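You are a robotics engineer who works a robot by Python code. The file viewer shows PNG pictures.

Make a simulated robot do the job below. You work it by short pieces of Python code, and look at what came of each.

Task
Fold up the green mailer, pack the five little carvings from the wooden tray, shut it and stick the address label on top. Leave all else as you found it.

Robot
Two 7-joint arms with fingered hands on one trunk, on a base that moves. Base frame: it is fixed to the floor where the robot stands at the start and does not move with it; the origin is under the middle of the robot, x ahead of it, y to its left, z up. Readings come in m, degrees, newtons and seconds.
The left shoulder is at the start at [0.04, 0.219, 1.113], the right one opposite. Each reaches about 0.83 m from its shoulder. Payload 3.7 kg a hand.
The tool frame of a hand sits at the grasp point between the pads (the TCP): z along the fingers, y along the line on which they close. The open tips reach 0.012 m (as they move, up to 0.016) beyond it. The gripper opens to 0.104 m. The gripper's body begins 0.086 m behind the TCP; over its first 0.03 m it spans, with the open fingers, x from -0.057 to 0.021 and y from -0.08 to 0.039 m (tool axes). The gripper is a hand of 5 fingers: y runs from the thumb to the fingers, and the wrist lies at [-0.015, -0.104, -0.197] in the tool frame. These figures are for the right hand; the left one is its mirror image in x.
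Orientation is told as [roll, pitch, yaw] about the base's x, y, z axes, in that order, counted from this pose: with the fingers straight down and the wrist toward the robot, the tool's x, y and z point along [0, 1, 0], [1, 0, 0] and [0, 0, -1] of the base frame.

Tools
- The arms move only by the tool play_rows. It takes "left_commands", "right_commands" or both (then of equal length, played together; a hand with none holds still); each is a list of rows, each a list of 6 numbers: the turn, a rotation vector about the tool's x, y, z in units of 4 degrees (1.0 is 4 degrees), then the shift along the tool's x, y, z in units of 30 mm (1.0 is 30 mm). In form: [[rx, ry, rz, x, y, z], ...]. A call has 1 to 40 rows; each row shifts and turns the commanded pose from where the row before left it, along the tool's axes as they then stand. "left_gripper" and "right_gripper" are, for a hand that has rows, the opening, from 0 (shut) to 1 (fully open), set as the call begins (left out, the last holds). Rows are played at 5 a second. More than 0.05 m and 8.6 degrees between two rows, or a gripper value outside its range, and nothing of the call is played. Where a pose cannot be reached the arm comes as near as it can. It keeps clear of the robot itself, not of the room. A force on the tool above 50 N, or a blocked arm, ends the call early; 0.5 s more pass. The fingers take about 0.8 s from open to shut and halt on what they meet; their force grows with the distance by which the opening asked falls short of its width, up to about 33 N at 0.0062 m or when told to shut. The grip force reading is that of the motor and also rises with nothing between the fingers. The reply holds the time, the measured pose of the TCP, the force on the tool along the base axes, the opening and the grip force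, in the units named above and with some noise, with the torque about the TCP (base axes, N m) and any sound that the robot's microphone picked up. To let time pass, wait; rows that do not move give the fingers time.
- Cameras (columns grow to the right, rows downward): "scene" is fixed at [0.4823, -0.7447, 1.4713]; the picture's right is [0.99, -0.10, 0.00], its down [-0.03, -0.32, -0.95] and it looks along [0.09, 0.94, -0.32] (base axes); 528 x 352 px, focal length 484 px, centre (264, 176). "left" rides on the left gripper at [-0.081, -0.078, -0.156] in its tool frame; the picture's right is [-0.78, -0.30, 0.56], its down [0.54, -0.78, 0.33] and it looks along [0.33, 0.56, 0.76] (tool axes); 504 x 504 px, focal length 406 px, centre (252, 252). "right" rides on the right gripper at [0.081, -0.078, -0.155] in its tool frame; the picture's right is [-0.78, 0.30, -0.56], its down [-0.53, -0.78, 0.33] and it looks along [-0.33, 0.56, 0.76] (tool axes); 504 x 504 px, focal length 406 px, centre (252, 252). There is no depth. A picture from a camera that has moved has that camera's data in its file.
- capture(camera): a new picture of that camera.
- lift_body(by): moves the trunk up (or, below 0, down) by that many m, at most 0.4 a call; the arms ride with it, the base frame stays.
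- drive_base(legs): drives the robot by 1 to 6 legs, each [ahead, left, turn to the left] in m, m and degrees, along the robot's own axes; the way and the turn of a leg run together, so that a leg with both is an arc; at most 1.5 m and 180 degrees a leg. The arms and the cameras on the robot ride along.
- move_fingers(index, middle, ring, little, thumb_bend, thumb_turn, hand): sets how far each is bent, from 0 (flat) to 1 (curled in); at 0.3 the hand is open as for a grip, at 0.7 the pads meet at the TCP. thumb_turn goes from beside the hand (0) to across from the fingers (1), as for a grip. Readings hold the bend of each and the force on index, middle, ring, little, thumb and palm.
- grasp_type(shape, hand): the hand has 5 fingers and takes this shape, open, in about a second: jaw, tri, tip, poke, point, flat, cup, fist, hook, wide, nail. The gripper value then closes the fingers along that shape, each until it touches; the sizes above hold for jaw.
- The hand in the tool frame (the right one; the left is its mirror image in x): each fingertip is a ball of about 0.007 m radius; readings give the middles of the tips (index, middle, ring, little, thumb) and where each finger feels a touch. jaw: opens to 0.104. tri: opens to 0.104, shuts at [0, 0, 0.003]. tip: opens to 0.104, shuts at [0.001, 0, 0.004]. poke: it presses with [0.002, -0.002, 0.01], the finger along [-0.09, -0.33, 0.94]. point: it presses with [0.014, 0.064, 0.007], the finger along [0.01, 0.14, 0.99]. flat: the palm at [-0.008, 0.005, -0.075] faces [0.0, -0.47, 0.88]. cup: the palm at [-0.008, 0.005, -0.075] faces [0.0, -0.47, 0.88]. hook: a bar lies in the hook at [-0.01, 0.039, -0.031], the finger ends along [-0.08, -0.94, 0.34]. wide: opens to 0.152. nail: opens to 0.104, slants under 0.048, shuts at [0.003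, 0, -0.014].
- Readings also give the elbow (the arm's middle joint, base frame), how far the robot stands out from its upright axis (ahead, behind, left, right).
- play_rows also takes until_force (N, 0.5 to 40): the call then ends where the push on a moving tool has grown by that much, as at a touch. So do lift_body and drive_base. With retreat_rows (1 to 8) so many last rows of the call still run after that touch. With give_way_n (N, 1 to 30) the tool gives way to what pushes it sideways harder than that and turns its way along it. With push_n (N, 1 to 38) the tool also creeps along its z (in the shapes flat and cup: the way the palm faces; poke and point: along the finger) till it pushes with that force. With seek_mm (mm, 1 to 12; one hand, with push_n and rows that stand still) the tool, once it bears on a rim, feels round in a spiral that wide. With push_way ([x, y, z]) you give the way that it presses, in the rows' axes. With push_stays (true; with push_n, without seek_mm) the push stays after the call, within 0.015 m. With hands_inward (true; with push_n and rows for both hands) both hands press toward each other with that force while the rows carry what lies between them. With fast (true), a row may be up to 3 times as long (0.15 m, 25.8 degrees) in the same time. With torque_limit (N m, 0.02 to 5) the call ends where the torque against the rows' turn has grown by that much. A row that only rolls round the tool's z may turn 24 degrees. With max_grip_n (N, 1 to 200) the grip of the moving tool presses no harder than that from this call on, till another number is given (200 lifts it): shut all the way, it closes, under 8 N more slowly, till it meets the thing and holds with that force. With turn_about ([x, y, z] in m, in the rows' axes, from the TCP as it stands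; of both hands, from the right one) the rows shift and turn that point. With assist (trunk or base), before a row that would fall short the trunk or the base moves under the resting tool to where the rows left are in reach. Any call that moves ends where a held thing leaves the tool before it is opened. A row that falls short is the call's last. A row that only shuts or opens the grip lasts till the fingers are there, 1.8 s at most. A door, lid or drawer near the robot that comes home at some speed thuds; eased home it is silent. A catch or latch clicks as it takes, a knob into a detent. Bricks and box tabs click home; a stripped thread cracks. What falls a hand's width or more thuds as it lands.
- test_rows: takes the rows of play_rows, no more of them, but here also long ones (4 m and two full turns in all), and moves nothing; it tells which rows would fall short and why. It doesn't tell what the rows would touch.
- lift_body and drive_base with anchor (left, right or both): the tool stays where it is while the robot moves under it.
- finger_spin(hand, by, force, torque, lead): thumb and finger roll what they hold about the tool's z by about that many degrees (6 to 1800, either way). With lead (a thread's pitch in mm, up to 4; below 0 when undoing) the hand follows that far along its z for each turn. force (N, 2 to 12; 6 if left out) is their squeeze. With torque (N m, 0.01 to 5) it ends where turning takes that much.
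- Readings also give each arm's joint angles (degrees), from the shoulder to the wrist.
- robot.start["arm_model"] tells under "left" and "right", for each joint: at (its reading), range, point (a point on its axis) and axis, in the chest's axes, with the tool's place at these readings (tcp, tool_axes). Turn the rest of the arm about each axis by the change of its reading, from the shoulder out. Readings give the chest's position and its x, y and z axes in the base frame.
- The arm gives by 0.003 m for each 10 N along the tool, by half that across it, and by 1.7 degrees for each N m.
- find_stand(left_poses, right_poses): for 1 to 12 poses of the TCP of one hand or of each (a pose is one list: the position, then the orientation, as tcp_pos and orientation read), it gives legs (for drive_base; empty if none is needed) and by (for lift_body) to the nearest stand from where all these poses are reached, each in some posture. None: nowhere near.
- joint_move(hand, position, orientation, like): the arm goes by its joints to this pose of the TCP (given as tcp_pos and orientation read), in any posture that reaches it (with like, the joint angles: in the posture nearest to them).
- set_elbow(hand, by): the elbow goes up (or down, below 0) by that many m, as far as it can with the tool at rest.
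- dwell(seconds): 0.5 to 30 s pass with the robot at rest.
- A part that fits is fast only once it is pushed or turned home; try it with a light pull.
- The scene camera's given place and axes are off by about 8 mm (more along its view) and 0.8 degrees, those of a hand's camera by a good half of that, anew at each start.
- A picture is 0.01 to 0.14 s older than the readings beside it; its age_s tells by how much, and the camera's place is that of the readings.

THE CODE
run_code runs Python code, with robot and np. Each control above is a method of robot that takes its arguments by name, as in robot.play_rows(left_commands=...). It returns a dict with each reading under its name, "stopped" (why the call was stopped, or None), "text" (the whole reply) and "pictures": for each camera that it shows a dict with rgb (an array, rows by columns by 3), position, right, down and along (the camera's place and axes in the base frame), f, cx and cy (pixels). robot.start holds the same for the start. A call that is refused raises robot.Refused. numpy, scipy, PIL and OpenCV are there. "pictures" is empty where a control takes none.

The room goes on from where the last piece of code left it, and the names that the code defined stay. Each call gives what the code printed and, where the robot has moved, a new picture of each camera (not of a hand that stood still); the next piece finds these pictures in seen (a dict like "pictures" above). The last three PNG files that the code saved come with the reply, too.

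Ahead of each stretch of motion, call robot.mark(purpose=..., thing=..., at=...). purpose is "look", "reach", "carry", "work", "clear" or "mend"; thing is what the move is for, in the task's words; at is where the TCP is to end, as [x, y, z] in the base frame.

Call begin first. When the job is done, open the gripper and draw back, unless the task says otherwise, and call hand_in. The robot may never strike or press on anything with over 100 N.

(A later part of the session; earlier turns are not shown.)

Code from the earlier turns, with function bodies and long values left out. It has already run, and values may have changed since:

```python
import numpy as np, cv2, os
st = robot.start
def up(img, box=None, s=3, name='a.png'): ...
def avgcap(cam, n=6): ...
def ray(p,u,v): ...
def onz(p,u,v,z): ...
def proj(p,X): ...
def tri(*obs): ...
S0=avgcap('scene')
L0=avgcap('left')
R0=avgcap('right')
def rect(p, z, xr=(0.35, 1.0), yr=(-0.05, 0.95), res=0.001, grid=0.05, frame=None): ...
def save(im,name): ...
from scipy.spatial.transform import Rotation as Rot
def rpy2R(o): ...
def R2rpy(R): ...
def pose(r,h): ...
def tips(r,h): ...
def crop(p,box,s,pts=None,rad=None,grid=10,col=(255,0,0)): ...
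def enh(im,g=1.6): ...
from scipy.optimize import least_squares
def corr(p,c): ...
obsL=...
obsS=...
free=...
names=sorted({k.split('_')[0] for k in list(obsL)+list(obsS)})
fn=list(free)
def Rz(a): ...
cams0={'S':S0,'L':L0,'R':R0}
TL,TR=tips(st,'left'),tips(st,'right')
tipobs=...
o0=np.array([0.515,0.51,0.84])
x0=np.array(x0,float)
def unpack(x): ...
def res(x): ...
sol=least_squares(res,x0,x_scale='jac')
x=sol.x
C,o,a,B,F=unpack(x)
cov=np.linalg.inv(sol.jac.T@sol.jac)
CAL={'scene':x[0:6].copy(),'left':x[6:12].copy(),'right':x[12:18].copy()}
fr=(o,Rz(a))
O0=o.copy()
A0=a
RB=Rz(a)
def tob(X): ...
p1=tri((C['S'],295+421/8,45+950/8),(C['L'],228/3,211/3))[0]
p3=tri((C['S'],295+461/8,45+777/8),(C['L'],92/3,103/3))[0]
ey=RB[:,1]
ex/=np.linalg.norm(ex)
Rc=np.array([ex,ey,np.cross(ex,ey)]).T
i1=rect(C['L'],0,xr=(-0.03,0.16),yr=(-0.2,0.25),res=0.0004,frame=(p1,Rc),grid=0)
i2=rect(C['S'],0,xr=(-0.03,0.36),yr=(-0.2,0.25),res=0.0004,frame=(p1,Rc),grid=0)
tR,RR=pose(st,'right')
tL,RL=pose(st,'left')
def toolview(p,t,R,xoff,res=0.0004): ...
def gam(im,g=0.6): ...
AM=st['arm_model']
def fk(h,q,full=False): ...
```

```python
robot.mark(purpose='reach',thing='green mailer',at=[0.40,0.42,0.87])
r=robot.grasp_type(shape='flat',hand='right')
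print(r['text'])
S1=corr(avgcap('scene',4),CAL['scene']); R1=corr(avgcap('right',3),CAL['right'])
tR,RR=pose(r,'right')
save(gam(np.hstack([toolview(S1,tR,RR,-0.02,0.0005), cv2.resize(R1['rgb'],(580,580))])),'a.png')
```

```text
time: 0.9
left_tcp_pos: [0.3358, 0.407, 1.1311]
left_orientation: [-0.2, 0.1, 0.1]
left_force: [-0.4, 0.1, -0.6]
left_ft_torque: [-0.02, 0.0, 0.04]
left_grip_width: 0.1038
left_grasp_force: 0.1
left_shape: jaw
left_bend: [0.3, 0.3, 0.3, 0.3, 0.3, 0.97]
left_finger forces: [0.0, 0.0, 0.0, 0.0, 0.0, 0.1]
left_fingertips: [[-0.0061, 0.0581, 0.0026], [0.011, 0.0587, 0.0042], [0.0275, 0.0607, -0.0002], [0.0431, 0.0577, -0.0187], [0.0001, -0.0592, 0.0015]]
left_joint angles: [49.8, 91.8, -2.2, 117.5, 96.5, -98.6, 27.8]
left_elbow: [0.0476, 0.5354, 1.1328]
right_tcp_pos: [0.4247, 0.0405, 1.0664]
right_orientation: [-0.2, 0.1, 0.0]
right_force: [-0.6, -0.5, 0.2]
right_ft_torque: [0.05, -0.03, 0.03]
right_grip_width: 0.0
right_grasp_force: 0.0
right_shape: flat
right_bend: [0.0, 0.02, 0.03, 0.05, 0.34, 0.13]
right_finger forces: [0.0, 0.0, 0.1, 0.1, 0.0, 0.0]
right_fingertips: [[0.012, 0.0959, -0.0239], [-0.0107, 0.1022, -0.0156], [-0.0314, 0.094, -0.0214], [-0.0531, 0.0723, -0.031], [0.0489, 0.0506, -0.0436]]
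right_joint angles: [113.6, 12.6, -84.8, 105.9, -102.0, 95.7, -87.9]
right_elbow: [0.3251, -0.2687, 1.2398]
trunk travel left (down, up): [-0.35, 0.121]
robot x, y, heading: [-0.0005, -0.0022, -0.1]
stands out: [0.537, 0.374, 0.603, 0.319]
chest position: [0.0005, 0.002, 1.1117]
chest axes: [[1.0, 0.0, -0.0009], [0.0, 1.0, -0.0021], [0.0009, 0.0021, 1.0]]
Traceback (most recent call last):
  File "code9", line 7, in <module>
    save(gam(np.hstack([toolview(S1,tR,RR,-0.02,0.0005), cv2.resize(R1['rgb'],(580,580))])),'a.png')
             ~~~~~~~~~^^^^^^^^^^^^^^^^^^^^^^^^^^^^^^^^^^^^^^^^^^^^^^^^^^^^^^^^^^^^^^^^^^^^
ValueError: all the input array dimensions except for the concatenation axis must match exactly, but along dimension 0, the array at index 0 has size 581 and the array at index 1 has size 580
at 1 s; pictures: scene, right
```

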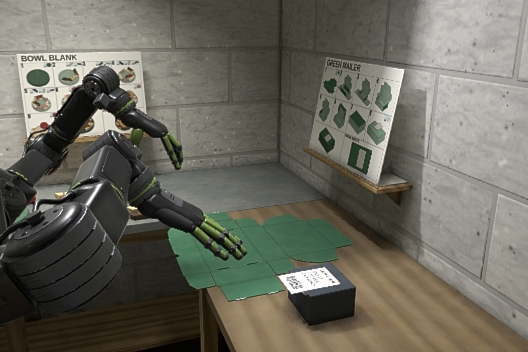

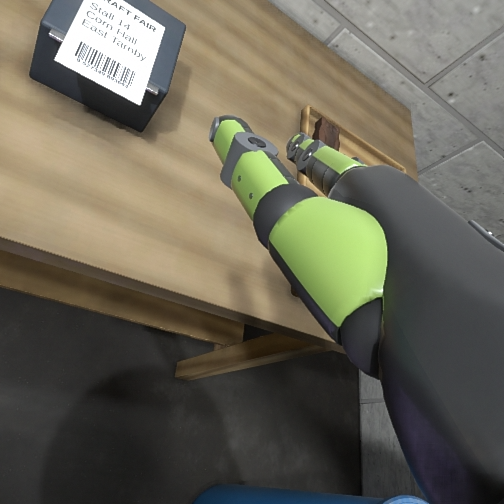

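```python
def hstack(ims):
    H=max(i.shape[0] for i in ims); return np.hstack([np.pad(i,((0,H-i.shape[0]),(0,0),(0,0))) for i in ims])
last=r
MCP=np.array([[0.010,0.026,-0.080],[-0.011,0.031,-0.084],[-0.029,0.027,-0.081],[-0.045,0.013,-0.077]])
TH0=np.array([0.008,-0.028,-0.098])
def handcaps(h,tp):
    # capsules (name,a,b,ra,rb) in the tool frame, from the fingertip readings
    m=np.array([-1,1,1.]) if h=='left' else np.ones(3)
    tp=np.array(tp)*m; caps=[]
    for i,(nm,L) in enumerate((('index',0.091),('middle',0.099),('ring',0.091),('little',0.076))):
        a=MCP[i]; b=tp[i]; d=b-a; l=np.linalg.norm(d); u=d/l
        n=np.cross([1,0,0],u); n/=np.linalg.norm(n)
        bul=0.40*np.sqrt(max(L*L-l*l,0))
        p1=a+d*0.42+n*bul*(1 if n[1]>0 or n[2]<0 else -1); p2=a+d*0.78+n*bul*0.7*(1 if n[1]>0 or n[2]<0 else -1)
        if np.cross([1,0,0],u)@np.array([0,u[2],-u[1]])<0:
            n=np.array([0,u[2],-u[1]]); n/=np.linalg.norm(n); p1=a+d*0.42+n*bul; p2=a+d*0.78+n*bul*0.7
        caps+=[(nm,a,p1,0.009,0.008),(nm,p1,p2,0.008,0.0075),(nm,p2,b,0.0075,0.007)]
    d=tp[4]-TH0
    caps+=[('thumb',TH0,TH0+0.3*d,0.016,0.015),('thumb',TH0+0.3*d,TH0+0.7*d,0.013,0.010),('thumb',TH0+0.7*d,tp[4],0.010,0.0075)]
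    for xx,i in ((0.004,0),(-0.016,1),(-0.036,3)):
        caps.append(('palm',np.array([xx,MCP[i][1]-0.004,MCP[i][2]-0.006]),np.array([xx*0.7-0.004,-0.042,-0.120]),0.016,0.021))
    caps+=[('flange',np.array([-0.015,-0.056,-0.138]),np.array([-0.015,-0.070,-0.155]),0.034,0.034),('wrist',np.array([-0.015,-0.070,-0.155]),np.array([-0.015,-0.104,-0.197]),0.034,0.05),
           ('cam',np.array([0.02,-0.065,-0.160]),np.array([0.088,-0.088,-0.168]),0.016,0.02)]
    return [(n,a*m,b*m,ra,rb) for n,a,b,ra,rb in caps]
def spheres(h,tp,step=0.005):
    out=[];nm=[]
    for n,a,b,ra,rb in handcaps(h,tp):
        k=max(2,int(np.linalg.norm(b-a)/step)+1)
        for s in np.linspace(0,1,k): out.append(list(a+(b-a)*s)+[ra+(rb-ra)*s]); nm.append(n)
    return np.array(out),np.array(nm)
def drawhand(im,p,box,s,h,r,col=(255,0,0)):
    t,R=pose(r,h); sp,nm=spheres(h,r[h+'_fingertips'],0.012)
    for q in sp:
        X=t+R@q[:3]; d=(X-p['position'])@p['along']
        if d<0.03: continue
        u,v=proj(p,X); cv2.circle(im,(int((u-box[0])*s),int((v-box[1])*s)),int(q[3]*p['f']/d*s),col,1,cv2.LINE_AA)
    return im
bx=(70,55,260,275); im=gam(crop(S1,bx,4)); im2=im.copy()
for h in ('left','right'): drawhand(im2,S1,bx,4,h,r)
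save(hstack([im,im2]),'a.png')
FLAT_R=np.array(r['right_fingertips']); JAW_L=np.array(r['left_fingertips']); JAW_R=np.array(st['right_fingertips'])
```

```text
at 1 s; pictures: a.png
```

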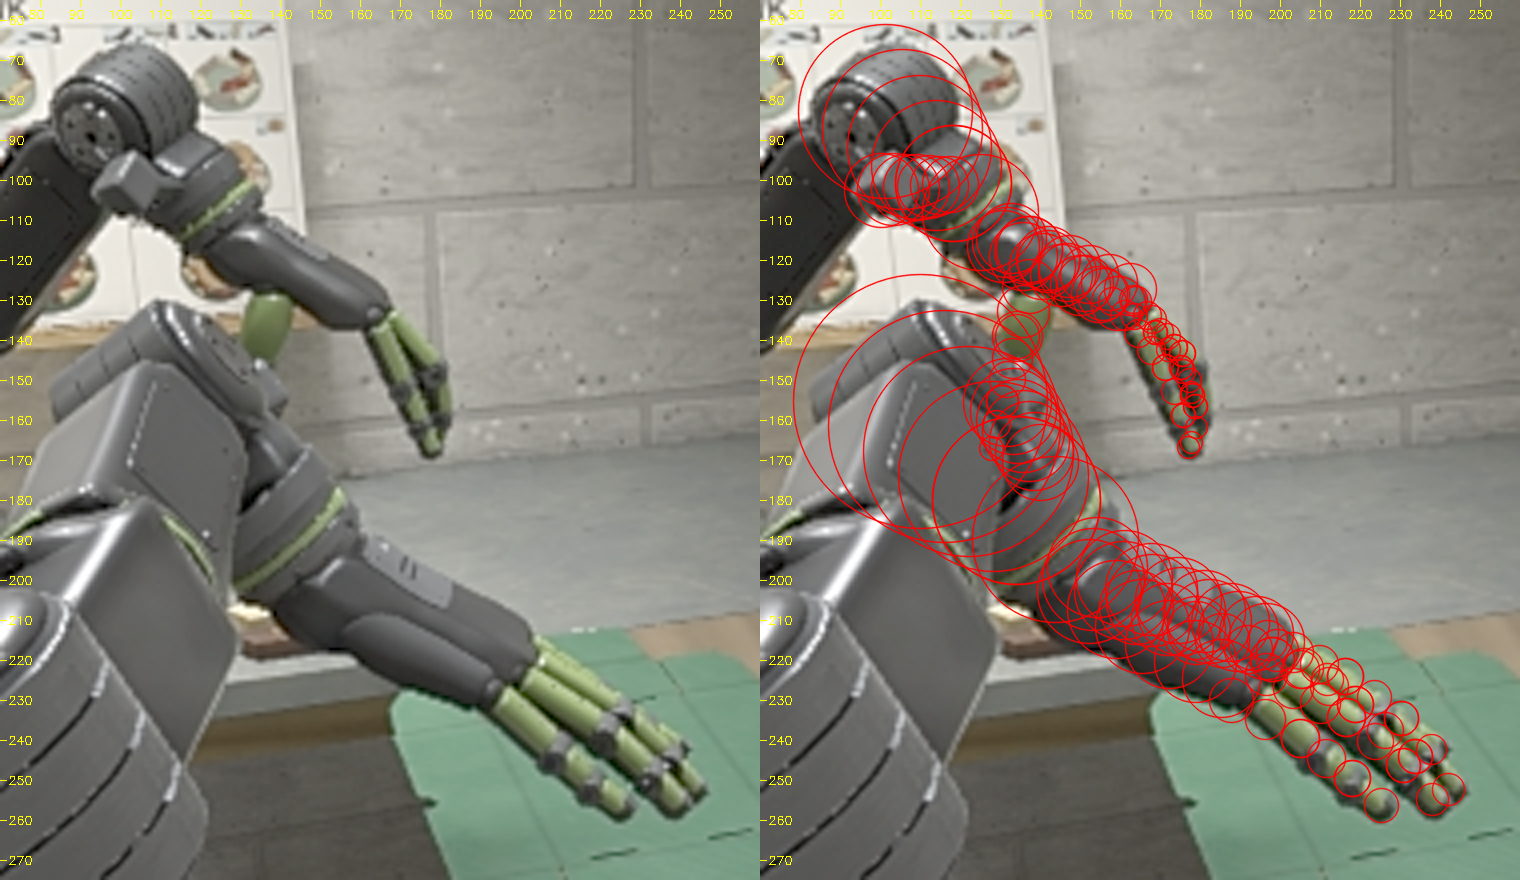

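```python
TH=0.002
def RX(a): return Rot.from_euler('x',a,degrees=True).as_matrix()
def RY(a): return Rot.from_euler('y',a,degrees=True).as_matrix()
def ori(yaw,pitch=0,roll=0): return rpy2R([roll,pitch,yaw])
PAN={'base':(None,None,None,[(-.076,-.1175),(.076,-.1175),(.076,.1175),(-.076,.1175)]),
'F':('base',(-.076,0),(0,1),[(-.1445,-.1155),(-.076,-.1155),(-.076,.1155),(-.1445,.1155)]),
'B':('base',(.076,0),(0,-1),[(.076,-.1155),(.1455,-.1155),(.1455,.1155),(.076,.1155)]),
'lid':('B',(.1455,0),(0,-1),[(.1455,-.1075),(.292,-.1075),(.292,.1075),(.1455,.1075)]),
'T':('lid',(.292,0),(0,-1),[(.292,-.102),(.345,-.102),(.356,-.088),(.356,.088),(.345,.102),(.292,.102)])}
for s,sg in (('L',1),('R',-1)):
    m=lambda P:[(x,y*sg) for x,y in P]
    PAN['eF'+s]=('F',(0,.1155*sg),(sg,0),m([(-.078,.1155),(-.078,.183),(-.082,.187),(-.1265,.187),(-.140,.160),(-.143,.1155)]))
    PAN['eB'+s]=('B',(0,.1155*sg),(sg,0),m([(.079,.1155),(.080,.183),(.084,.187),(.128,.187),(.141,.160),(.143,.1155)]))
    PAN['D'+s]=('lid',(0,.1075*sg),(sg,0),m([(.147,.1075),(.152,.121),(.166,.139),(.185,.154),(.208,.1665),(.265,.1665),(.285,.1075)]))
    PAN['S'+s]=('base',(0,.1175*sg),(sg,0),m([(-.076,.1175),(.077,.1175),(.077,.188),(-.076,.188)]))
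    PAN['rim'+s]=('S'+s,(0,.188*sg),(sg,0),m([(-.0725,.188),(.0725,.188),(.0725,.194),(-.0725,.194)]))
    PAN['I'+s]=('rim'+s,(0,.194*sg),(sg,0),m([(-.0725,.194),(.0725,.194),(.0697,.261),(.053,.2645),(-.053,.2645),(-.0697,.261)]))
def blank(ang,o=(0,0,0),R=np.eye(3)):
    # panel frames (flat coordinates -> table frame); z=0 is the board's middle
    Fm={}
    for n,(par,hp,ax,poly) in PAN.items():
        if par is None: Fm[n]=(np.array(R),np.array(o,float)); continue
        Q=Rot.from_rotvec(np.array([ax[0],ax[1],0.])*np.radians(ang.get(n,0))).as_matrix(); h=np.array([hp[0],hp[1],0.])
        Rp,tp=Fm[par]; Fm[n]=(Rp@Q,tp+Rp@(h-Q@h))
    return Fm
def polyd(P,poly):
    poly=np.array(poly); A=poly; Bq=np.roll(poly,-1,0); E=Bq-A
    W=P[:,None,:]-A[None]; t=np.clip((W*E).sum(-1)/(E*E).sum(-1),0,1)
    d=np.linalg.norm(W-t[...,None]*E,axis=-1).min(1); cr=E[None,:,0]*W[...,1]-E[None,:,1]*W[...,0]
    d[(cr>=0).all(1)|(cr<=0).all(1)]=0; return d
OBS={'table':((-.105,-.93,-.035),(.44,.258,-.001)),'bench':((-1.5,.26,-.045),(.44,.9,-.001)),'disp':((.063,-.412,0),(.175,-.29,.074)),'label':((.029,-.392,.07),(.148,-.31,.076)),'shelf':((.33,-.22,.16),(.45,.27,.56)),'wall':((.44,-1,-1),(.6,1,1))}
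def clear(h,tp,p,R,Fm=None,lim=0.012,skip=()):
    sp,nm=spheres(h,tp); X=p+sp[:,:3]@R.T; out={}
    for n,(lo,hi) in OBS.items():
        d=np.linalg.norm(np.maximum(np.maximum(np.array(lo)-X,X-np.array(hi)),0),axis=1)-sp[:,3]; i=d.argmin()
        if d[i]<lim and n not in skip: out[n]=(nm[i],round(d[i]*1000,1))
    if Fm:
        for n,(Rp,t) in Fm.items():
            L=(X-t)@Rp; d=np.hypot(polyd(L[:,:2],PAN[n][3]),L[:,2])-sp[:,3]-TH/2; i=d.argmin()
            if d[i]<lim and n not in skip: out[n]=(nm[i],round(d[i]*1000,1))
    return ' '.join('%s:%s %.0f'%(k,v[0],v[1]) for k,v in out.items())
def handgap(tpl,pl,Rl,tpr,pr,Rr):
    a,na=spheres('left',tpl,.008); b,nb=spheres('right',tpr,.008)
    D=np.linalg.norm((pl+a[:,:3]@Rl.T)[:,None]-(pr+b[:,:3]@Rr.T)[None],axis=-1)-a[:,3,None]-b[None,:,3]
    i,j=np.unravel_index(D.argmin(),D.shape); return round(D[i,j]*1000),str(na[i]),str(nb[j])
def at(pt,X,R): return (np.array(X,float)-R@np.array(pt),R)   # pose that puts tool point pt at X
def rows_between(poses):
    out=[]
    for (p0,R0_),(p1,R1_) in zip(poses[:-1],poses[1:]):
        out.append(list(np.degrees(Rot.from_matrix(R0_.T@R1_).as_rotvec())/4)+list(R0_.T@(p1-p0)/0.03))
    return [[float(v) for v in r] for r in out]
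# pre-test from a virtual stand (table frame X,Y): poses relative to the robot
def virt(h,poses,stand,dz=0):
    cur=pose(last,h); P=[cur]+[(np.array([p[0]-stand[0],p[1]-stand[1],p[2]+0.8504-dz]),R) for p,R in poses]
    return robot.test_rows(**{h+'_commands':rows_between(P)})['text']
MID=FLAT_R[1]; IDX=FLAT_R[0]
for stand in ((-0.485,-0.12),(-0.52,-0.12)):
    print('stand',stand)
    pr=[at(MID,(-0.17,-0.08,0.05),ori(40,-20)),at(MID,(-0.125,-0.05,-0.012),ori(40,-22)),at(MID,(-0.09,-0.05,0.05),ori(40,-15)),at(MID,(-0.05,-0.05,0.05),ori(40,-10))]
    print(virt('right',pr,stand))
    pr=[at(MID,(0.0,-0.15,0.15),ori(70,-10)),at(MID,(0.14,-0.17,0.06),ori(85,-15)),at(MID,(0.14,-0.125,0.05),ori(85,-15)),at(MID,(0.03,-0.125,0.13),ori(85,-15))]
    print(virt('right',pr,stand))
    pl=[(np.array([0.0,0.15,0.15]),ori(-45)),(np.array([0.03,0.045,0.012]),ori(-75)),(np.array([-0.04,0.045,0.10]),ori(-30)),(np.array([-0.076,0.045,0.05]),ori(0)),(np.array([-0.13,0.045,0.2]),ori(0,15))]
    print(virt('left',pl,stand))
```

```text
stand (-0.485, -0.12)
right hand would fall short: row 1, 2, 3 (row 1: joint 4 at its end (1 is at the shoulder); short by 0.133 m and 21.0 degrees; another posture of the arm reaches the last pose; with assist the robot looks for a place from which the rows are in reach)
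right fingertips at the last pose, as now bent (base frame): [[0.414, 0.082, 0.909], [0.435, 0.07, 0.902], [0.441, 0.047, 0.906], [0.436, 0.016, 0.911], [0.353, 0.08, 0.921]]
right hand would fall short: row 1, 2, 3, 4 (row 1: joint 7 at its end (1 is at the shoulder); short by 0.031 m and 12.0 degrees; another posture of the arm reaches the last pose; with assist the robot looks for a place from which the rows are in reach)
right fingertips at the last pose, as now bent (base frame): [[0.491, -0.012, 0.988], [0.514, -0.005, 0.982], [0.534, -0.017, 0.985], [0.553, -0.043, 0.989], [0.45, -0.057, 0.996]]
every row is in reach
left fingertips at the last pose, as now bent (base frame): [[0.409, 0.157, 1.033], [0.41, 0.174, 1.032], [0.412, 0.191, 1.035], [0.414, 0.206, 1.055], [0.297, 0.163, 1.064]]
stand (-0.52, -0.12)
right hand would fall short: row 1, 2, 3 (row 1: joint 4 at its end (1 is at the shoulder); short by 0.107 m and 18.0 degrees; another posture of the arm reaches the last pose; with assist the robot looks for a place from which the rows are in reach)
right fingertips at the last pose, as now bent (base frame): [[0.449, 0.082, 0.909], [0.47, 0.07, 0.902], [0.476, 0.047, 0.906], [0.471, 0.016, 0.911], [0.388, 0.08, 0.921]]
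right hand would fall short: row 1, 2, 3, 4 (row 1: joint 7 at its end (1 is at the shoulder); short by 0.038 m and 14.0 degrees; another posture of the arm reaches the last pose; with assist the robot looks for a place from which the rows are in reach)
right fingertips at the last pose, as now bent (base frame): [[0.526, -0.012, 0.988], [0.549, -0.005, 0.982], [0.569, -0.017, 0.985], [0.588, -0.043, 0.989], [0.485, -0.057, 0.996]]
every row is in reach
left fingertips at the last pose, as now bent (base frame): [[0.444, 0.157, 1.033], [0.445, 0.174, 1.032], [0.447, 0.191, 1.035], [0.449, 0.206, 1.055], [0.332, 0.163, 1.064]]
at 1 s; pictures: scene
```

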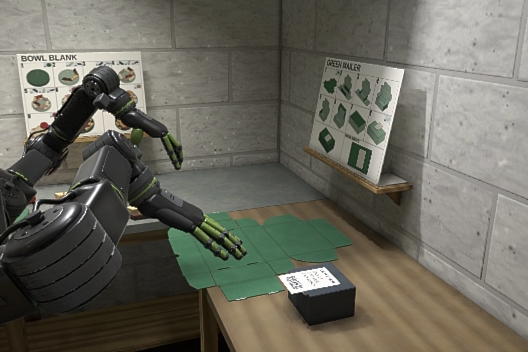

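```python
def ik(h,p,R,q0,wq=0.0,it=60):
    q=np.array(q0,float); rg=np.array(AM[h]['range'])
    for _ in range(it):
        X,T_,pts,axs=fk(h,q,True)
        e=np.r_[p-X,0.3*Rot.from_matrix(R@T_.T).as_rotvec()]
        J=np.vstack([np.cross(axs,X-pts).T,0.3*axs.T])
        Ji=J.T@np.linalg.inv(J@J.T+1e-4*np.eye(6))
        u=(q-rg.mean(1))/(rg[:,1]-rg[:,0])*2
        dq=Ji@e-(np.eye(7)-Ji@J)@(u**3)*wq
        q=np.clip(q+np.degrees(np.clip(dq,-.25,.25)),rg[:,0],rg[:,1])
        if np.linalg.norm(e)<1e-4 and wq==0: break
    return q,np.linalg.norm(e),pts
def ikpath(h,poses,stand,dz,q0,n=6):
    q=np.array(q0,float); cur=fk(h,q); out=[]
    for p,R in poses:
        pc=np.array([p[0]-stand[0],p[1]-stand[1],p[2]+0.8514-1.1117-dz]); rv=Rot.from_matrix(R@cur[1].T).as_rotvec()
        for s in np.linspace(0,1,n+1)[1:]:
            q,e,pts=ik(h,cur[0]+(pc-cur[0])*s,Rot.from_rotvec(rv*s).as_matrix()@cur[1],q,0.3,12)
        cur=(pc,R); print('  ',np.round(q).astype(int),'err %.3f'%e,'elbow',np.round(pts[3]+[stand[0],stand[1],1.1117+dz-0.8514],2),'wrist(chest)',np.round(pts[5],2),'d %.2f'%np.linalg.norm(pts[5]-pts[1]))
    return q
pr=[at(MID,(-0.15,-0.07,0.05),ori(35,-15)),at(MID,(-0.125,-0.05,-0.012),ori(35,-20)),at(MID,(-0.09,-0.05,0.05),ori(35,-15)),at(MID,(-0.05,-0.05,0.05),ori(35,-10)),
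    at(MID,(0.0,-0.17,0.15),ori(70,-10)),at(MID,(0.13,-0.17,0.07),ori(85,-10)),at(MID,(0.13,-0.125,0.05),ori(85,-10)),at(MID,(0.03,-0.125,0.13),ori(85,-10)),at(MID,(-0.06,-0.125,0.13),ori(85,-10)),at(MID,(0.03,-0.15,0.035),ori(90,0)),at(MID,(-0.15,-0.15,0.035),ori(20,0)),(np.array([-0.06,-0.11,0.03]),ori(90))]
for stand,dz in (((-0.52,-0.12),0.06),((-0.50,-0.08),0.1)):
    print(stand,dz); ikpath('right',pr,stand,dz,last['right_joint angles'])
    def virt(h,poses,stand,dz=0,n=3):
        cur=pose(last,h); P=[cur]+[(np.array([p[0]-stand[0],p[1]-stand[1],p[2]+0.8514-dz]),R) for p,R in poses]
        return robot.test_rows(**{h+'_commands':rows_between(P)})['text'].split('\n')[0]
    print(virt('right',pr[:8],stand,dz))
```

```text
(-0.52, -0.12) 0.06
   [  78   23 -122  144 -164   85  -80] err 0.100 elbow [-0.19 -0.45  0.25] wrist(chest) [ 0.17 -0.1  -0.14] d 0.23
   [  84    7 -142  131 -164   84  -55] err 0.163 elbow [-0.17 -0.37  0.27] wrist(chest) [ 0.17 -0.08 -0.22] d 0.29
   [  67   29 -105  133 -164   74  -98] err 0.060 elbow [-0.22 -0.48  0.21] wrist(chest) [ 0.23 -0.08 -0.15] d 0.28
   [  71   29  -99  126 -159   68 -105] err 0.000 elbow [-0.21 -0.48  0.22] wrist(chest) [ 0.28 -0.07 -0.13] d 0.31
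   [  60   50  -54  102  -85   63 -172] err 0.191 elbow [-0.29 -0.57  0.22] wrist(chest) [ 0.45 -0.27 -0.02] d 0.41
   [  71   18  -51   22  -81   82 -172] err 0.520 elbow [-0.16 -0.35  0.31] wrist(chest) [ 0.65 -0.23 -0.03] d 0.61
   [  68   16  -51   22  -81   73 -172] err 0.510 elbow [-0.16 -0.33  0.29] wrist(chest) [ 0.65 -0.21 -0.06] d 0.61
   [  63   29  -48   73  -84   78 -172] err 0.322 elbow [-0.22 -0.48  0.2 ] wrist(chest) [ 0.55 -0.23 -0.04] d 0.52
   [  54   41  -47  102  -85   73 -172] err 0.246 elbow [-0.27 -0.54  0.18] wrist(chest) [ 0.45 -0.24 -0.04] d 0.42
   [  66   25  -59   58  -85   78 -172] err 0.392 elbow [-0.21 -0.46  0.21] wrist(chest) [ 0.58 -0.23 -0.1 ] d 0.55
   [  76   30 -110  144 -156   94  -79] err 0.032 elbow [-0.21 -0.49  0.24] wrist(chest) [ 0.19 -0.1  -0.11] d 0.23
   [  70   24  -78   87  -88   61 -172] err 0.225 elbow [-0.2  -0.45  0.22] wrist(chest) [ 0.48 -0.09 -0.09] d 0.47
right hand would fall short: row 1, 2, 3, 5, 6, 7, 8 (row 1: joint 4, 5 at its end (1 is at the shoulder); short by 0.041 m and 5.0 degrees; another posture of the arm reaches the last pose; with assist the robot looks for a place from which the rows are in reach)
(-0.5, -0.08) 0.1
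   [  73   30 -131  144 -164   86  -79] err 0.187 elbow [-0.2  -0.45  0.26] wrist(chest) [ 0.15 -0.13 -0.18] d 0.23
   [  -9   31  -50  130 -164   49 -150] err 0.186 elbow [-0.49 -0.45  0.08] wrist(chest) [ 0.17 -0.13 -0.25] d 0.29
   [  36   40  -82  136 -164   69 -120] err 0.117 elbow [-0.31 -0.49  0.15] wrist(chest) [ 0.21 -0.12 -0.18] d 0.27
   [  54   38  -91  129 -164   66 -114] err 0.028 elbow [-0.25 -0.48  0.21] wrist(chest) [ 0.26 -0.11 -0.17] d 0.30
   [  48   54  -45  104  -85   64 -172] err 0.231 elbow [-0.31 -0.55  0.24] wrist(chest) [ 0.43 -0.31 -0.06] d 0.41
   [  79    5  -47    6  -79   80 -172] err 0.556 elbow [-0.18 -0.39  0.24] wrist(chest) [ 0.6  -0.35 -0.2 ] d 0.61
   [  72   12  -35    6  -71   79 -172] err 0.630 elbow [-0.21 -0.43  0.22] wrist(chest) [ 0.56 -0.43 -0.24] d 0.61
   [  56   34  -44   76  -85   78 -172] err 0.348 elbow [-0.23 -0.47  0.22] wrist(chest) [ 0.54 -0.27 -0.08] d 0.51
   [  43   46  -40  103  -85   74 -172] err 0.283 elbow [-0.29 -0.52  0.2 ] wrist(chest) [ 0.44 -0.27 -0.08] d 0.41
   [  60   30  -57   60  -86   77 -172] err 0.419 elbow [-0.21 -0.45  0.23] wrist(chest) [ 0.57 -0.27 -0.14] d 0.55
   [  55   44 -105  144 -164   91  -93] err 0.074 elbow [-0.27 -0.51  0.21] wrist(chest) [ 0.18 -0.14 -0.16] d 0.23
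   [  66   31  -79   92  -89   57 -172] err 0.242 elbow [-0.2  -0.45  0.25] wrist(chest) [ 0.46 -0.13 -0.13] d 0.45
right hand would fall short: row 1, 2, 3, 4, 5, 6, 8 (row 1: joint 4 at its end (1 is at the shoulder); short by 0.122 m and 14.0 degrees; another posture of the arm reaches the last pose; with assist the robot looks for a place from which the rows are in reach)
at 1 s; pictures: scene
```

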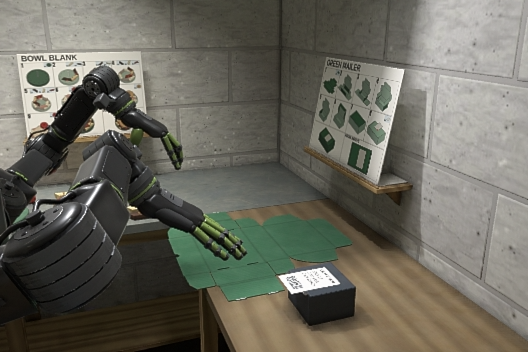

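```python
def swivel(h,q):
    X,T_,pts,axs=fk(h,q,True); S,E,W=pts[1],pts[3],pts[5]; u=(W-S)/np.linalg.norm(W-S)
    dn=np.array([0,0,-1.])-u*(-u[2]); dn/=np.linalg.norm(dn); out=np.cross(u,dn)*(1 if h=='left' else -1)
    e=E-S; return np.degrees(np.arctan2(e@out,e@dn))
def iksw(h,pc,R,sw,q0):
    def f(q):
        X,T_=fk(h,q); return np.r_[(X-pc)*100,Rot.from_matrix(R@T_.T).as_rotvec()*30,(swivel(h,q)-sw)*0.1]
    s=least_squares(f,q0,max_nfev=60); q=(s.x+180)%360-180
    if q[5]>0: q[4]=(q[4]+360)%360-180; q[5]*=-1; q[6]=(q[6]+360)%360-180
    rg=np.array(AM[h]['range']); return q,s.cost,np.min(np.r_[q-rg[:,0],rg[:,1]-q])
print(swivel('right',last['right_joint angles']),swivel('left',last['left_joint angles']))
stand,dz=(-0.52,-0.12),0.06
for sw in (35,60,85):
    print('sw',sw); q=np.array([40,40,-40,110,40,-60,60.])
    for p,R in pr:
        pc=np.array([p[0]-stand[0],p[1]-stand[1],p[2]+0.8514-1.1117-dz]); q,c,mg=iksw('right',pc,R,sw,q); pts=fk('right',q,True)[2]
        print('  ',np.round(q).astype(int),'cost %.2f margin %.0f'%(c,mg),'elbow',np.round(pts[3]+[stand[0],stand[1],1.1117+dz-0.8514],2))
```

```text
101.86539026431655 59.14707503767159
sw 35
   [ 17  29 -67 142  -6 -80  42] cost 0.00 margin 2 elbow [-0.39 -0.48  0.05]
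   [ 13  29 -70 127 -17 -60  48] cost 0.00 margin 17 elbow [-0.41 -0.48  0.04]
   [ 21  23 -60 133   2 -77  36] cost 0.00 margin 11 elbow [-0.37 -0.45  0.04]
   [ 26  19 -53 126  12 -82  30] cost 0.00 margin 18 elbow [-0.34 -0.43  0.05]
   [ 40  31 -19 104  76 -90 -30] cost 0.00 margin 25 elbow [-0.29 -0.5   0.12]
   [ 72  11 -33  20  81 -85 -88] cost 0.00 margin 18 elbow [-0.18 -0.39  0.24]
   [ 70   7 -34  19  81 -81 -87] cost 0.00 margin 17 elbow [-0.18 -0.37  0.23]
   [ 52  22 -28  79  80 -91 -51] cost 0.00 margin 24 elbow [-0.24 -0.45  0.15]
   [ 39  27 -22 104  80 -93 -39] cost 0.00 margin 22 elbow [-0.29 -0.48  0.11]
   [ 50  20 -29  69  71 -94 -64] cost 0.00 margin 21 elbow [-0.24 -0.44  0.14]
   [  20   26  -61  148    4 -108   49] cost 0.00 margin -4 elbow [-0.37 -0.46  0.05]
   [ 45  12 -40  89  65 -89 -40] cost 0.00 margin 26 elbow [-0.25 -0.39  0.11]
sw 60
   [ 43  33 -91 142  -4 -83  66] cost 0.00 margin 2 elbow [-0.29 -0.5   0.12]
   [ 38  32 -96 127 -18 -67  73] cost 0.00 margin 17 elbow [-0.31 -0.49  0.1 ]
   [ 44  30 -82 133   5 -76  60] cost 0.00 margin 11 elbow [-0.28 -0.48  0.12]
   [ 47  28 -75 126  18 -76  53] cost 0.00 margin 18 elbow [-0.27 -0.47  0.13]
   [ 52  47 -43 104  90 -69 -28] cost 0.00 margin 40 elbow [-0.29 -0.56  0.19]
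   [ 75  14 -58  20 106 -81 -88] cost 0.00 margin 18 elbow [-0.18 -0.4   0.25]
   [ 73   9 -59  19 106 -77 -87] cost 0.00 margin 17 elbow [-0.18 -0.38  0.24]
   [ 63  34 -53  79  99 -74 -51] cost 0.00 margin 41 elbow [-0.23 -0.5   0.21]
   [ 52  43 -47 104  95 -72 -38] cost 0.00 margin 40 elbow [-0.28 -0.55  0.18]
   [ 60  30 -55  69  91 -79 -62] cost 0.00 margin 36 elbow [-0.23 -0.48  0.19]
   [  45   33  -83  148   15 -103   74] cost 0.00 margin -4 elbow [-0.28 -0.5   0.13]
   [ 59  22 -62  89  81 -72 -35] cost 0.00 margin 43 elbow [-0.22 -0.44  0.17]
sw 85
   [  69   28 -115  142   -1  -84   91] cost 0.00 margin 2 elbow [-0.21 -0.47  0.21]
   [  61   25 -120  127  -16  -74   96] cost 0.00 margin 17 elbow [-0.23 -0.46  0.17]
   [  69   29 -107  133    6  -73   84] cost 0.00 margin 11 elbow [-0.21 -0.48  0.21]
   [  71   29 -100  126   21  -68   76] cost 0.00 margin 18 elbow [-0.21 -0.48  0.23]
   [ 79  56 -80 104 106 -49 -31] cost 0.00 margin 40 elbow [-0.29 -0.59  0.29]
   [ 79  16 -84  20 131 -77 -90] cost 0.00 margin 18 elbow [-0.18 -0.41  0.26]
   [ 77  11 -85  19 131 -73 -89] cost 0.00 margin 17 elbow [-0.17 -0.38  0.25]
   [ 80  39 -83  79 121 -59 -57] cost 0.00 margin 43 elbow [-0.23 -0.53  0.28]
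   [ 77  52 -82 104 112 -52 -44] cost 0.00 margin 40 elbow [-0.27 -0.58  0.27]
   [ 75  34 -84  69 113 -65 -65] cost 0.00 margin 50 elbow [-0.22 -0.5   0.25]
   [  72   31 -107  148   23  -95   98] cost 0.00 margin -4 elbow [-0.21 -0.49  0.23]
   [ 77  26 -88  89  98 -54 -35] cost 0.00 margin 49 elbow [-0.2  -0.46  0.25]
at 1 s; pictures: none, as the robot has not moved
```

```python
tgt=O0+RB@np.array([-0.50,-0.12,0]); x,y,hd=last['robot x, y, heading']; th=A0-hd
d=Rz(-(hd+th/2))@np.array([tgt[0]-x,tgt[1]-y,0])/np.sinc(np.radians(th/2)/np.pi)
robot.mark(purpose='reach',thing='green mailer',at=[float(v) for v in (O0+RB@np.array([-0.075,-0.08,0.215]))])
r=robot.drive_base(legs=[[float(d[0]),float(d[1]),float(th)]]); last=r
print(r['text']); print(tgt, tob(list(r['robot x, y, heading'][:2])+[0]))
```

```text
time: 3.5
left_tcp_pos: [0.2788, 0.7511, 1.1309]
left_orientation: [-0.2, 0.1, 14.3]
left_force: [0.2, -0.1, -0.4]
left_ft_torque: [0.03, 0.01, -0.03]
left_grip_width: 0.1038
left_grasp_force: 0.0
left_shape: jaw
left_bend: [0.3, 0.3, 0.3, 0.3, 0.3, 0.97]
left_finger forces: [0.1, 0.0, 0.1, 0.0, 0.0, 0.0]
left_fingertips: [[-0.0061, 0.0581, 0.0026], [0.011, 0.0587, 0.0042], [0.0275, 0.0607, -0.0002], [0.0431, 0.0577, -0.0187], [0.0001, -0.0592, 0.0015]]
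left_joint angles: [49.8, 91.8, -2.3, 117.4, 96.5, -98.5, 27.7]
left_elbow: [-0.0336, 0.8072, 1.1324]
right_tcp_pos: [0.455, 0.4189, 1.0674]
right_orientation: [-0.2, 0.1, 14.4]
right_force: [-0.3, 0.0, -0.4]
right_ft_torque: [-0.01, 0.08, -0.01]
right_grip_width: 0.0
right_grasp_force: 0.0
right_shape: flat
right_bend: [0.0, 0.0, 0.0, 0.02, 0.7, 0.0]
right_finger forces: [0.0, 0.1, 0.0, 0.0, 0.1, 0.0]
right_fingertips: [[0.012, 0.0959, -0.0239], [-0.0111, 0.1041, -0.0158], [-0.0331, 0.0983, -0.0236], [-0.0541, 0.0737, -0.0327], [0.0405, 0.0564, -0.0461]]
right_joint angles: [113.6, 12.5, -84.8, 105.8, -102.0, 95.7, -87.9]
right_elbow: [0.4361, 0.0956, 1.2391]
trunk travel left (down, up): [-0.35, 0.121]
robot x, y, heading: [0.0537, 0.2765, 14.4]
stands out: [0.538, 0.374, 0.604, 0.318]
chest position: [0.0556, 0.2762, 1.1124]
chest axes: [[0.9692, 0.2462, -0.001], [-0.2462, 0.9692, -0.0029], [0.0003, 0.003, 1.0]]
[0.0536 0.2751 0.8514] [-0.4996 -0.1187 -0.8514]
at 3 s; pictures: scene, right, left
```

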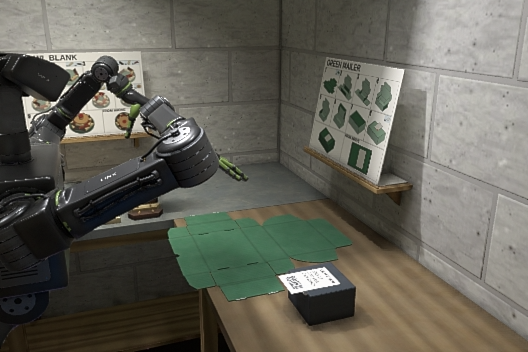

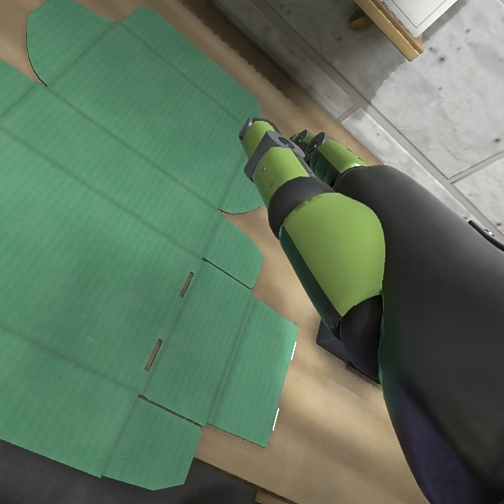

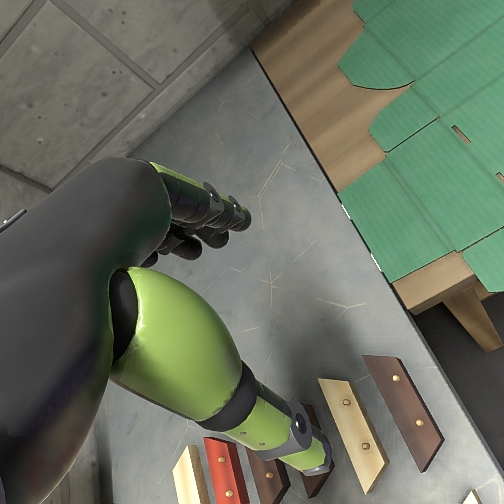

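```python
FLAT_R=np.array(last['right_fingertips']); MID=FLAT_R[1]; IDX=FLAT_R[0]
L2raw=avgcap('left',4); R2raw=avgcap('right',4); S2raw=avgcap('scene',4)
OW=O0.copy(); RW=RB.copy()     # table frame in the frame of the readings
def toT(p,cam):
    q=corr(p,CAL[cam]); o_,R_=(O0,RB) if cam=='scene' else (OW,RW)
    q['position']=(q['position']-o_)@R_
    for k in ('right','down','along'): q[k]=q[k]@R_
    return q
def drawblank(im,p,box,s,Fm,col=(255,0,255),z=0.001,only=None):
    for n,(Rp,t) in Fm.items():
        if only and n not in only: continue
        P=np.array([[x,y,z] for x,y in PAN[n][3]])@Rp.T+t
        if ((P-p['position'])@p['along']).min()<0.02: continue
        uv=(proj(p,P)-box[:2])*s-0.5
        cv2.polylines(im,[np.round(uv*16).astype(np.int32)],True,col,1,cv2.LINE_AA,4)
    return im
def show(p,Fm=None,box=None,s=2,g=0.8,**kw):
    H,W=p['rgb'].shape[:2]; box=np.array(box if box is not None else (0,0,W,H))
    im=np.ascontiguousarray(gam(crop(p,box,s,grid=(50 if s<=3 else 20 if s<=5 else 10)),g))
    return drawblank(im,p,box,s,Fm,**kw) if Fm else im
Fm=blank({},(0,0,-0.001))
save(show(toT(R2raw,'right'),Fm,(0,0,320,504),3),'a.png'); save(show(toT(L2raw,'left'),Fm,(320,0,504,330),4),'b.png')
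```

```text
at 3 s; pictures: a.png, b.png
```

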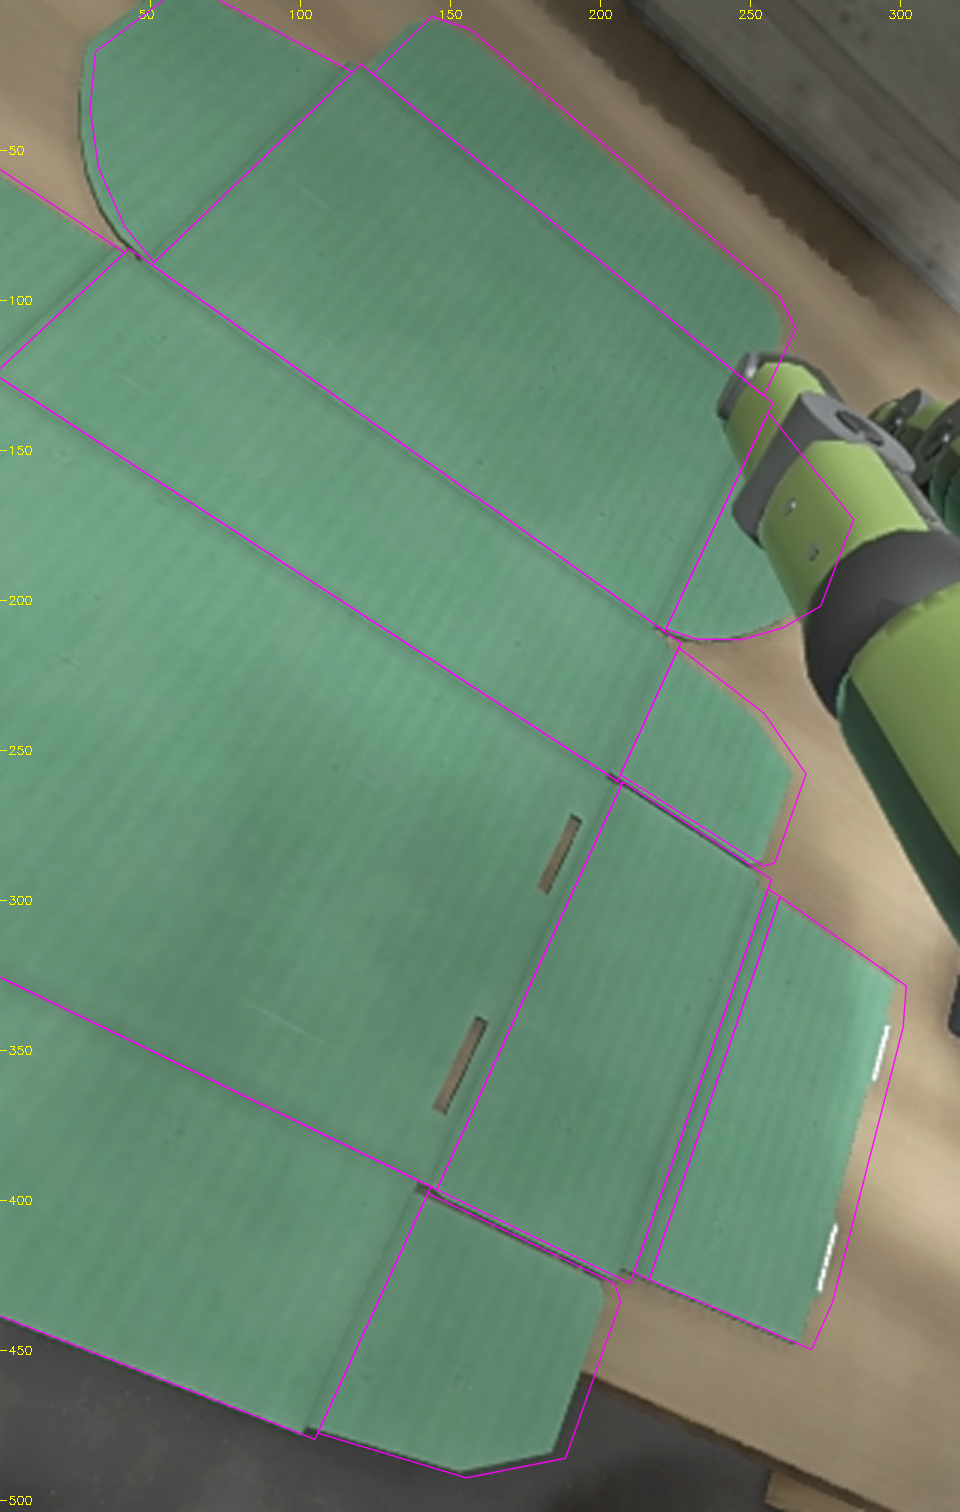

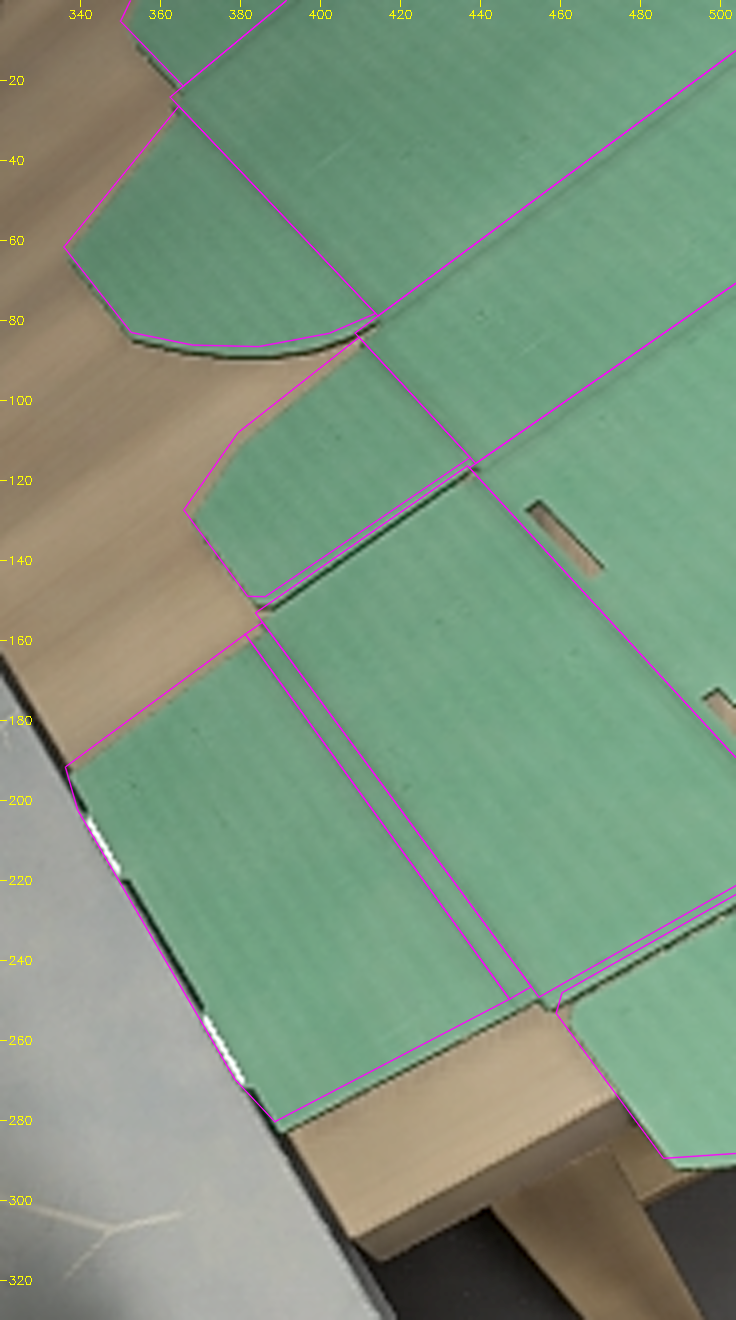

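```python
def W(p,R=None):
    return (OW+RW@np.asarray(p,float)) if R is None else (OW+RW@np.asarray(p,float),RW@R)
def poseT(r,h):
    p,R=pose(r,h); return (p-OW)@RW, RW.T@R
def chestT(r):
    Cx=np.array(r['chest axes']).T; return (np.array(r['chest position'])-OW)@RW, RW.T@Cx
cp,cR=chestT(last); print(cp,cR)
X,T_=fk('right',last['right_joint angles']); print(cp+cR@X,poseT(last,'right')[0])
p,R=at(MID,(-0.15,-0.06,0.13),ori(42,-12))
q1,c,mg=iksw('right',cR.T@(p-cp),cR.T@R,65,np.array([40,40,-80,130,10,-70,60.])); print(p,q1,c,mg)
q0=np.array(last['right_joint angles'])
for s in np.linspace(0,1,9):
    X,T_,pts,axs=fk('right',q0+(q1-q0)*s,True); X=cp+cR@X; T_=cR@T_
    print(round(s,2),X,'tip',X+T_@MID,'wrist',cp+cR@pts[5],clear('right',FLAT_R,X,T_,Fm,0.04),handgap(JAW_L,*poseT(last,'left'),FLAT_R,X,T_))
```

```text
[-0.4978 -0.1194  0.261 ] [[ 1.     -0.0062  0.001 ]
 [ 0.0062  1.      0.0028]
 [-0.001  -0.0029  1.    ]]
[-0.0754 -0.0803  0.2166] [-0.0758 -0.0768  0.216 ]
[-0.2307 -0.1177  0.0929] [  64.7704   23.7946  -69.1109  154.6427   38.4058 -102.2655   67.5299] 2.971020676312512e-26 -10.642700093290273
0.0 [-0.0754 -0.0803  0.2166] tip [ 0.0288 -0.0908  0.2324] wrist [-0.1798 -0.0956  0.4139]  (182, 'cam', 'cam')
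0.12 [-0.1886  0.0078  0.1916] tip [-0.0911  0.0019  0.1507] wrist [-0.1923 -0.1052  0.3847]  (178, 'cam', 'cam')
0.25 [-0.2889  0.057   0.2439] tip [-0.2379  0.0634  0.1513] wrist [-0.2076 -0.1169  0.3588]  (209, 'cam', 'cam')
0.38 [-0.3216  0.0708  0.3275] tip [-0.3466  0.0923  0.2269] wrist [-0.2249 -0.1307  0.336 ]  (201, 'cam', 'thumb')
0.5 [-0.2854  0.0641  0.3798] tip [-0.3718  0.0983  0.3289] wrist [-0.2437 -0.1464  0.3164]  (169, 'cam', 'index')
0.62 [-0.2223  0.0464  0.364 ] tip [-0.314   0.0925  0.3903] wrist [-0.2636 -0.1638  0.2996]  (109, 'cam', 'middle')
0.75 [-0.1812  0.0158  0.2865] tip [-0.2214  0.0744  0.3649] wrist [-0.2843 -0.1828  0.2855]  (127, 'cam', 'middle')
0.88 [-0.1867 -0.0369  0.1826] tip [-0.1563  0.0292  0.2596] wrist [-0.3055 -0.2032  0.2737]  (239, 'cam', 'index')
1.0 [-0.2307 -0.1177  0.0929] tip [-0.15 -0.06  0.13] wrist [-0.327  -0.2247  0.2642]  (352, 'index', 'index')
at 3 s; pictures: none, as the robot has not moved
```

```python
def brief(r,hands=('left','right')):
    print('t',r['time'],'stopped:',r['stopped'])
    for h in hands:
        p,R=poseT(r,h); print(' ',h,'T',p,np.round(R2rpy(R),1),'F',np.round(RW.T@np.array(r[h+'_force']),1),'w',r[h+'_grip_width'],'gf',r[h+'_grasp_force'],'ff',r[h+'_finger forces'],'q',np.round(r[h+'_joint angles']).astype(int).tolist(),'elb',np.round((np.array(r[h+'_elbow'])-OW)@RW,2))
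    known=('left_','right_','time','trunk','robot x','stands','chest')
    for l in r['text'].split('\n'):
        if not l.startswith(known) or any(k in l for k in ('touch','mean','feel')): print('  >',l)
def mark(purpose,thing,pT): robot.mark(purpose=purpose,thing=thing,at=[round(float(v),4) for v in W(pT)])
p,R=at(MID,(-0.125,-0.05,0.085),ori(42,-15))
cp2=cp+[0,0,0.08]
q1,c,mg=iksw('right',cR.T@(p-cp2),cR.T@R,62,np.array([40,40,-80,130,10,-70,60.])); print(p,q1,c,mg)
assert mg>3
for s in np.linspace(0,1,9):
    X,T_,pts,axs=fk('right',q0+(q1-q0)*s,True); X=cp2+cR@X; T_=cR@T_
    print(round(s,2),X,'tip',X+T_@MID,clear('right',FLAT_R,X,T_,Fm,0.04))
mark('reach','front wall of the green mailer',p)
r=robot.lift_body(by=0.08); last=r; brief(r); print(chestT(r)[0])
pw,Rw=W(p,R)
r=robot.joint_move(hand='right',position=[float(v) for v in pw],orientation=[float(v) for v in R2rpy(Rw)],like=[float(v) for v in q1]); last=r; brief(r); print(chestT(r)[0])
```

```text
[-0.2041 -0.1063  0.0428] [ 44.4483  34.7322 -86.4665 142.3084   3.9616 -76.0503  59.3251] 6.875454020363477e-19 1.6915629468497286
Traceback (most recent call last):
  File "code17", line 13, in <module>
    assert mg>3
           ^^^^
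AssertionError
at 3 s; pictures: none, as the robot has not moved
```

```python
p,R=at(MID,(-0.125,-0.045,0.075),ori(45,-12))
cp2=cp+[0,0,0.10]
q1,c,mg=iksw('right',cR.T@(p-cp2),cR.T@R,62,np.array([40,40,-80,130,10,-70,60.])); print(p,q1,c,mg)
assert mg>3
for s in np.linspace(0,1,9):
    X,T_,pts,axs=fk('right',q0+(q1-q0)*s,True); X=cp2+cR@X; T_=cR@T_
    print(round(s,2),X,'tip',X+T_@MID,clear('right',FLAT_R,X,T_,Fm,0.04))
mark('reach','front wall of the green mailer',p)
r=robot.lift_body(by=0.10); last=r; brief(r); print(chestT(r)[0])
pw,Rw=W(p,R)
r=robot.joint_move(hand='right',position=[float(v) for v in pw],orientation=[float(v) for v in R2rpy(Rw)],like=[float(v) for v in q1]); last=r; brief(r); print(chestT(r)[0])
```

```text
[-0.2025 -0.1068  0.0379] [ 42.5332  35.6171 -85.3526 138.3699   7.4431 -70.9479  54.5811] 4.183412499640714e-22 5.630136146733321
0.0 [-0.0754 -0.0803  0.3166] tip [ 0.0288 -0.0908  0.3324] 
0.12 [-0.1526 -0.0141  0.265 ] tip [-0.0548 -0.0292  0.2273] 
0.25 [-0.2228  0.0344  0.2741] tip [-0.1655  0.0233  0.1857] 
0.38 [-0.2464  0.06    0.3147] tip [-0.2573  0.064   0.2094] 
0.5 [-0.2174  0.0626  0.3406] tip [-0.2909  0.0897  0.2694] 
0.62 [-0.1634  0.0447  0.3176] tip [-0.2556  0.0967  0.3149] 
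0.75 [-0.1259  0.0091  0.2412] tip [-0.1798  0.0797  0.2989] 
0.88 [-0.1365 -0.042   0.1357] tip [-0.1194  0.0334  0.208 ] 
1.0 [-0.2025 -0.1068  0.0379] tip [-0.125 -0.045  0.075] 
t 5.2 stopped: None
  left T [-0.1656  0.2866  0.3805] [-0.1  0.1  0.4] F [-0.   0.2 -0.4] w 0.1035 gf 0.1 ff [0.1, 0.1, 0.1, 0.1, 0.1, 0.0] q [48, 91, 0, 118, 96, -99, 28] elb [-0.45  0.42  0.38]
  right T [-0.0756 -0.0767  0.3148] [0.  0.1 0.2] F [0.  0.  0.2] w 0.0 gf 0.0 ff [0.1, 0.1, 0.0, 0.0, 0.0, 0.1] q [114, 12, -85, 106, -102, 96, -88] elb [-0.17 -0.39  0.49]
[-0.4976 -0.1199  0.3599]
t 10.1 stopped: None
  left T [-0.1661  0.2868  0.3806] [-0.1  0.1  0.4] F [0.5 0.8 0.1] w 0.1035 gf 0.1 ff [0.0, 0.0, 0.1, 0.0, 0.1, 0.1] q [51, 92, -3, 117, 96, -98, 28] elb [-0.46  0.42  0.38]
  right T [-0.2014 -0.1077  0.0375] [  0.1 -11.8  45.1] F [-0.1 -1.  -0.1] w 0.0 gf 0.0 ff [0.1, 0.1, 0.0, 0.0, 0.0, 0.1] q [40, 36, -82, 138, 8, -71, 52] elb [-0.28 -0.51  0.16]
[-0.4995 -0.119   0.3601]
at 10 s; pictures: scene, right, left
```

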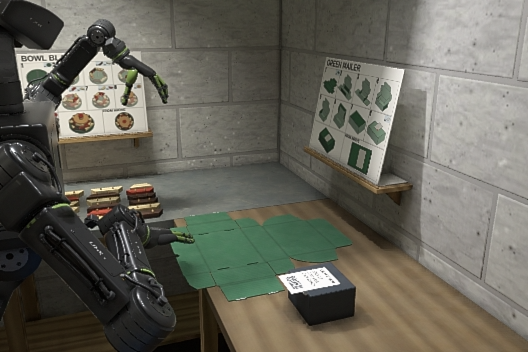

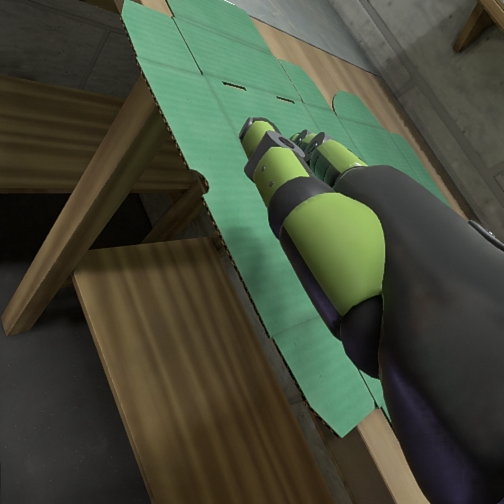

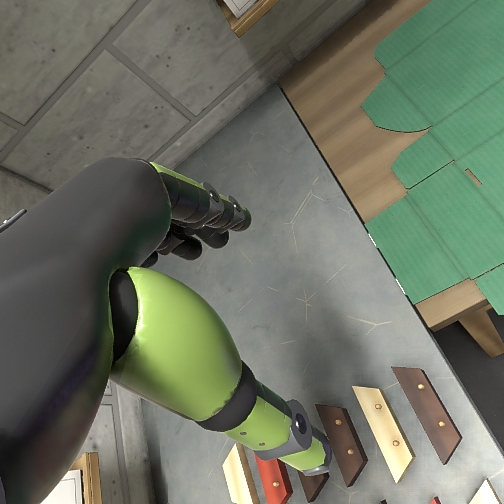

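```python
R3raw=avgcap('right',5); L3raw=avgcap('left',4)
save(show(toT(R3raw,'right'),None,(110,0,330,210),6),'a.png'); save(show(toT(R3raw,'right'),None,(240,300,410,450),6),'b.png')
```

```text
at 10 s; pictures: a.png, b.png
```

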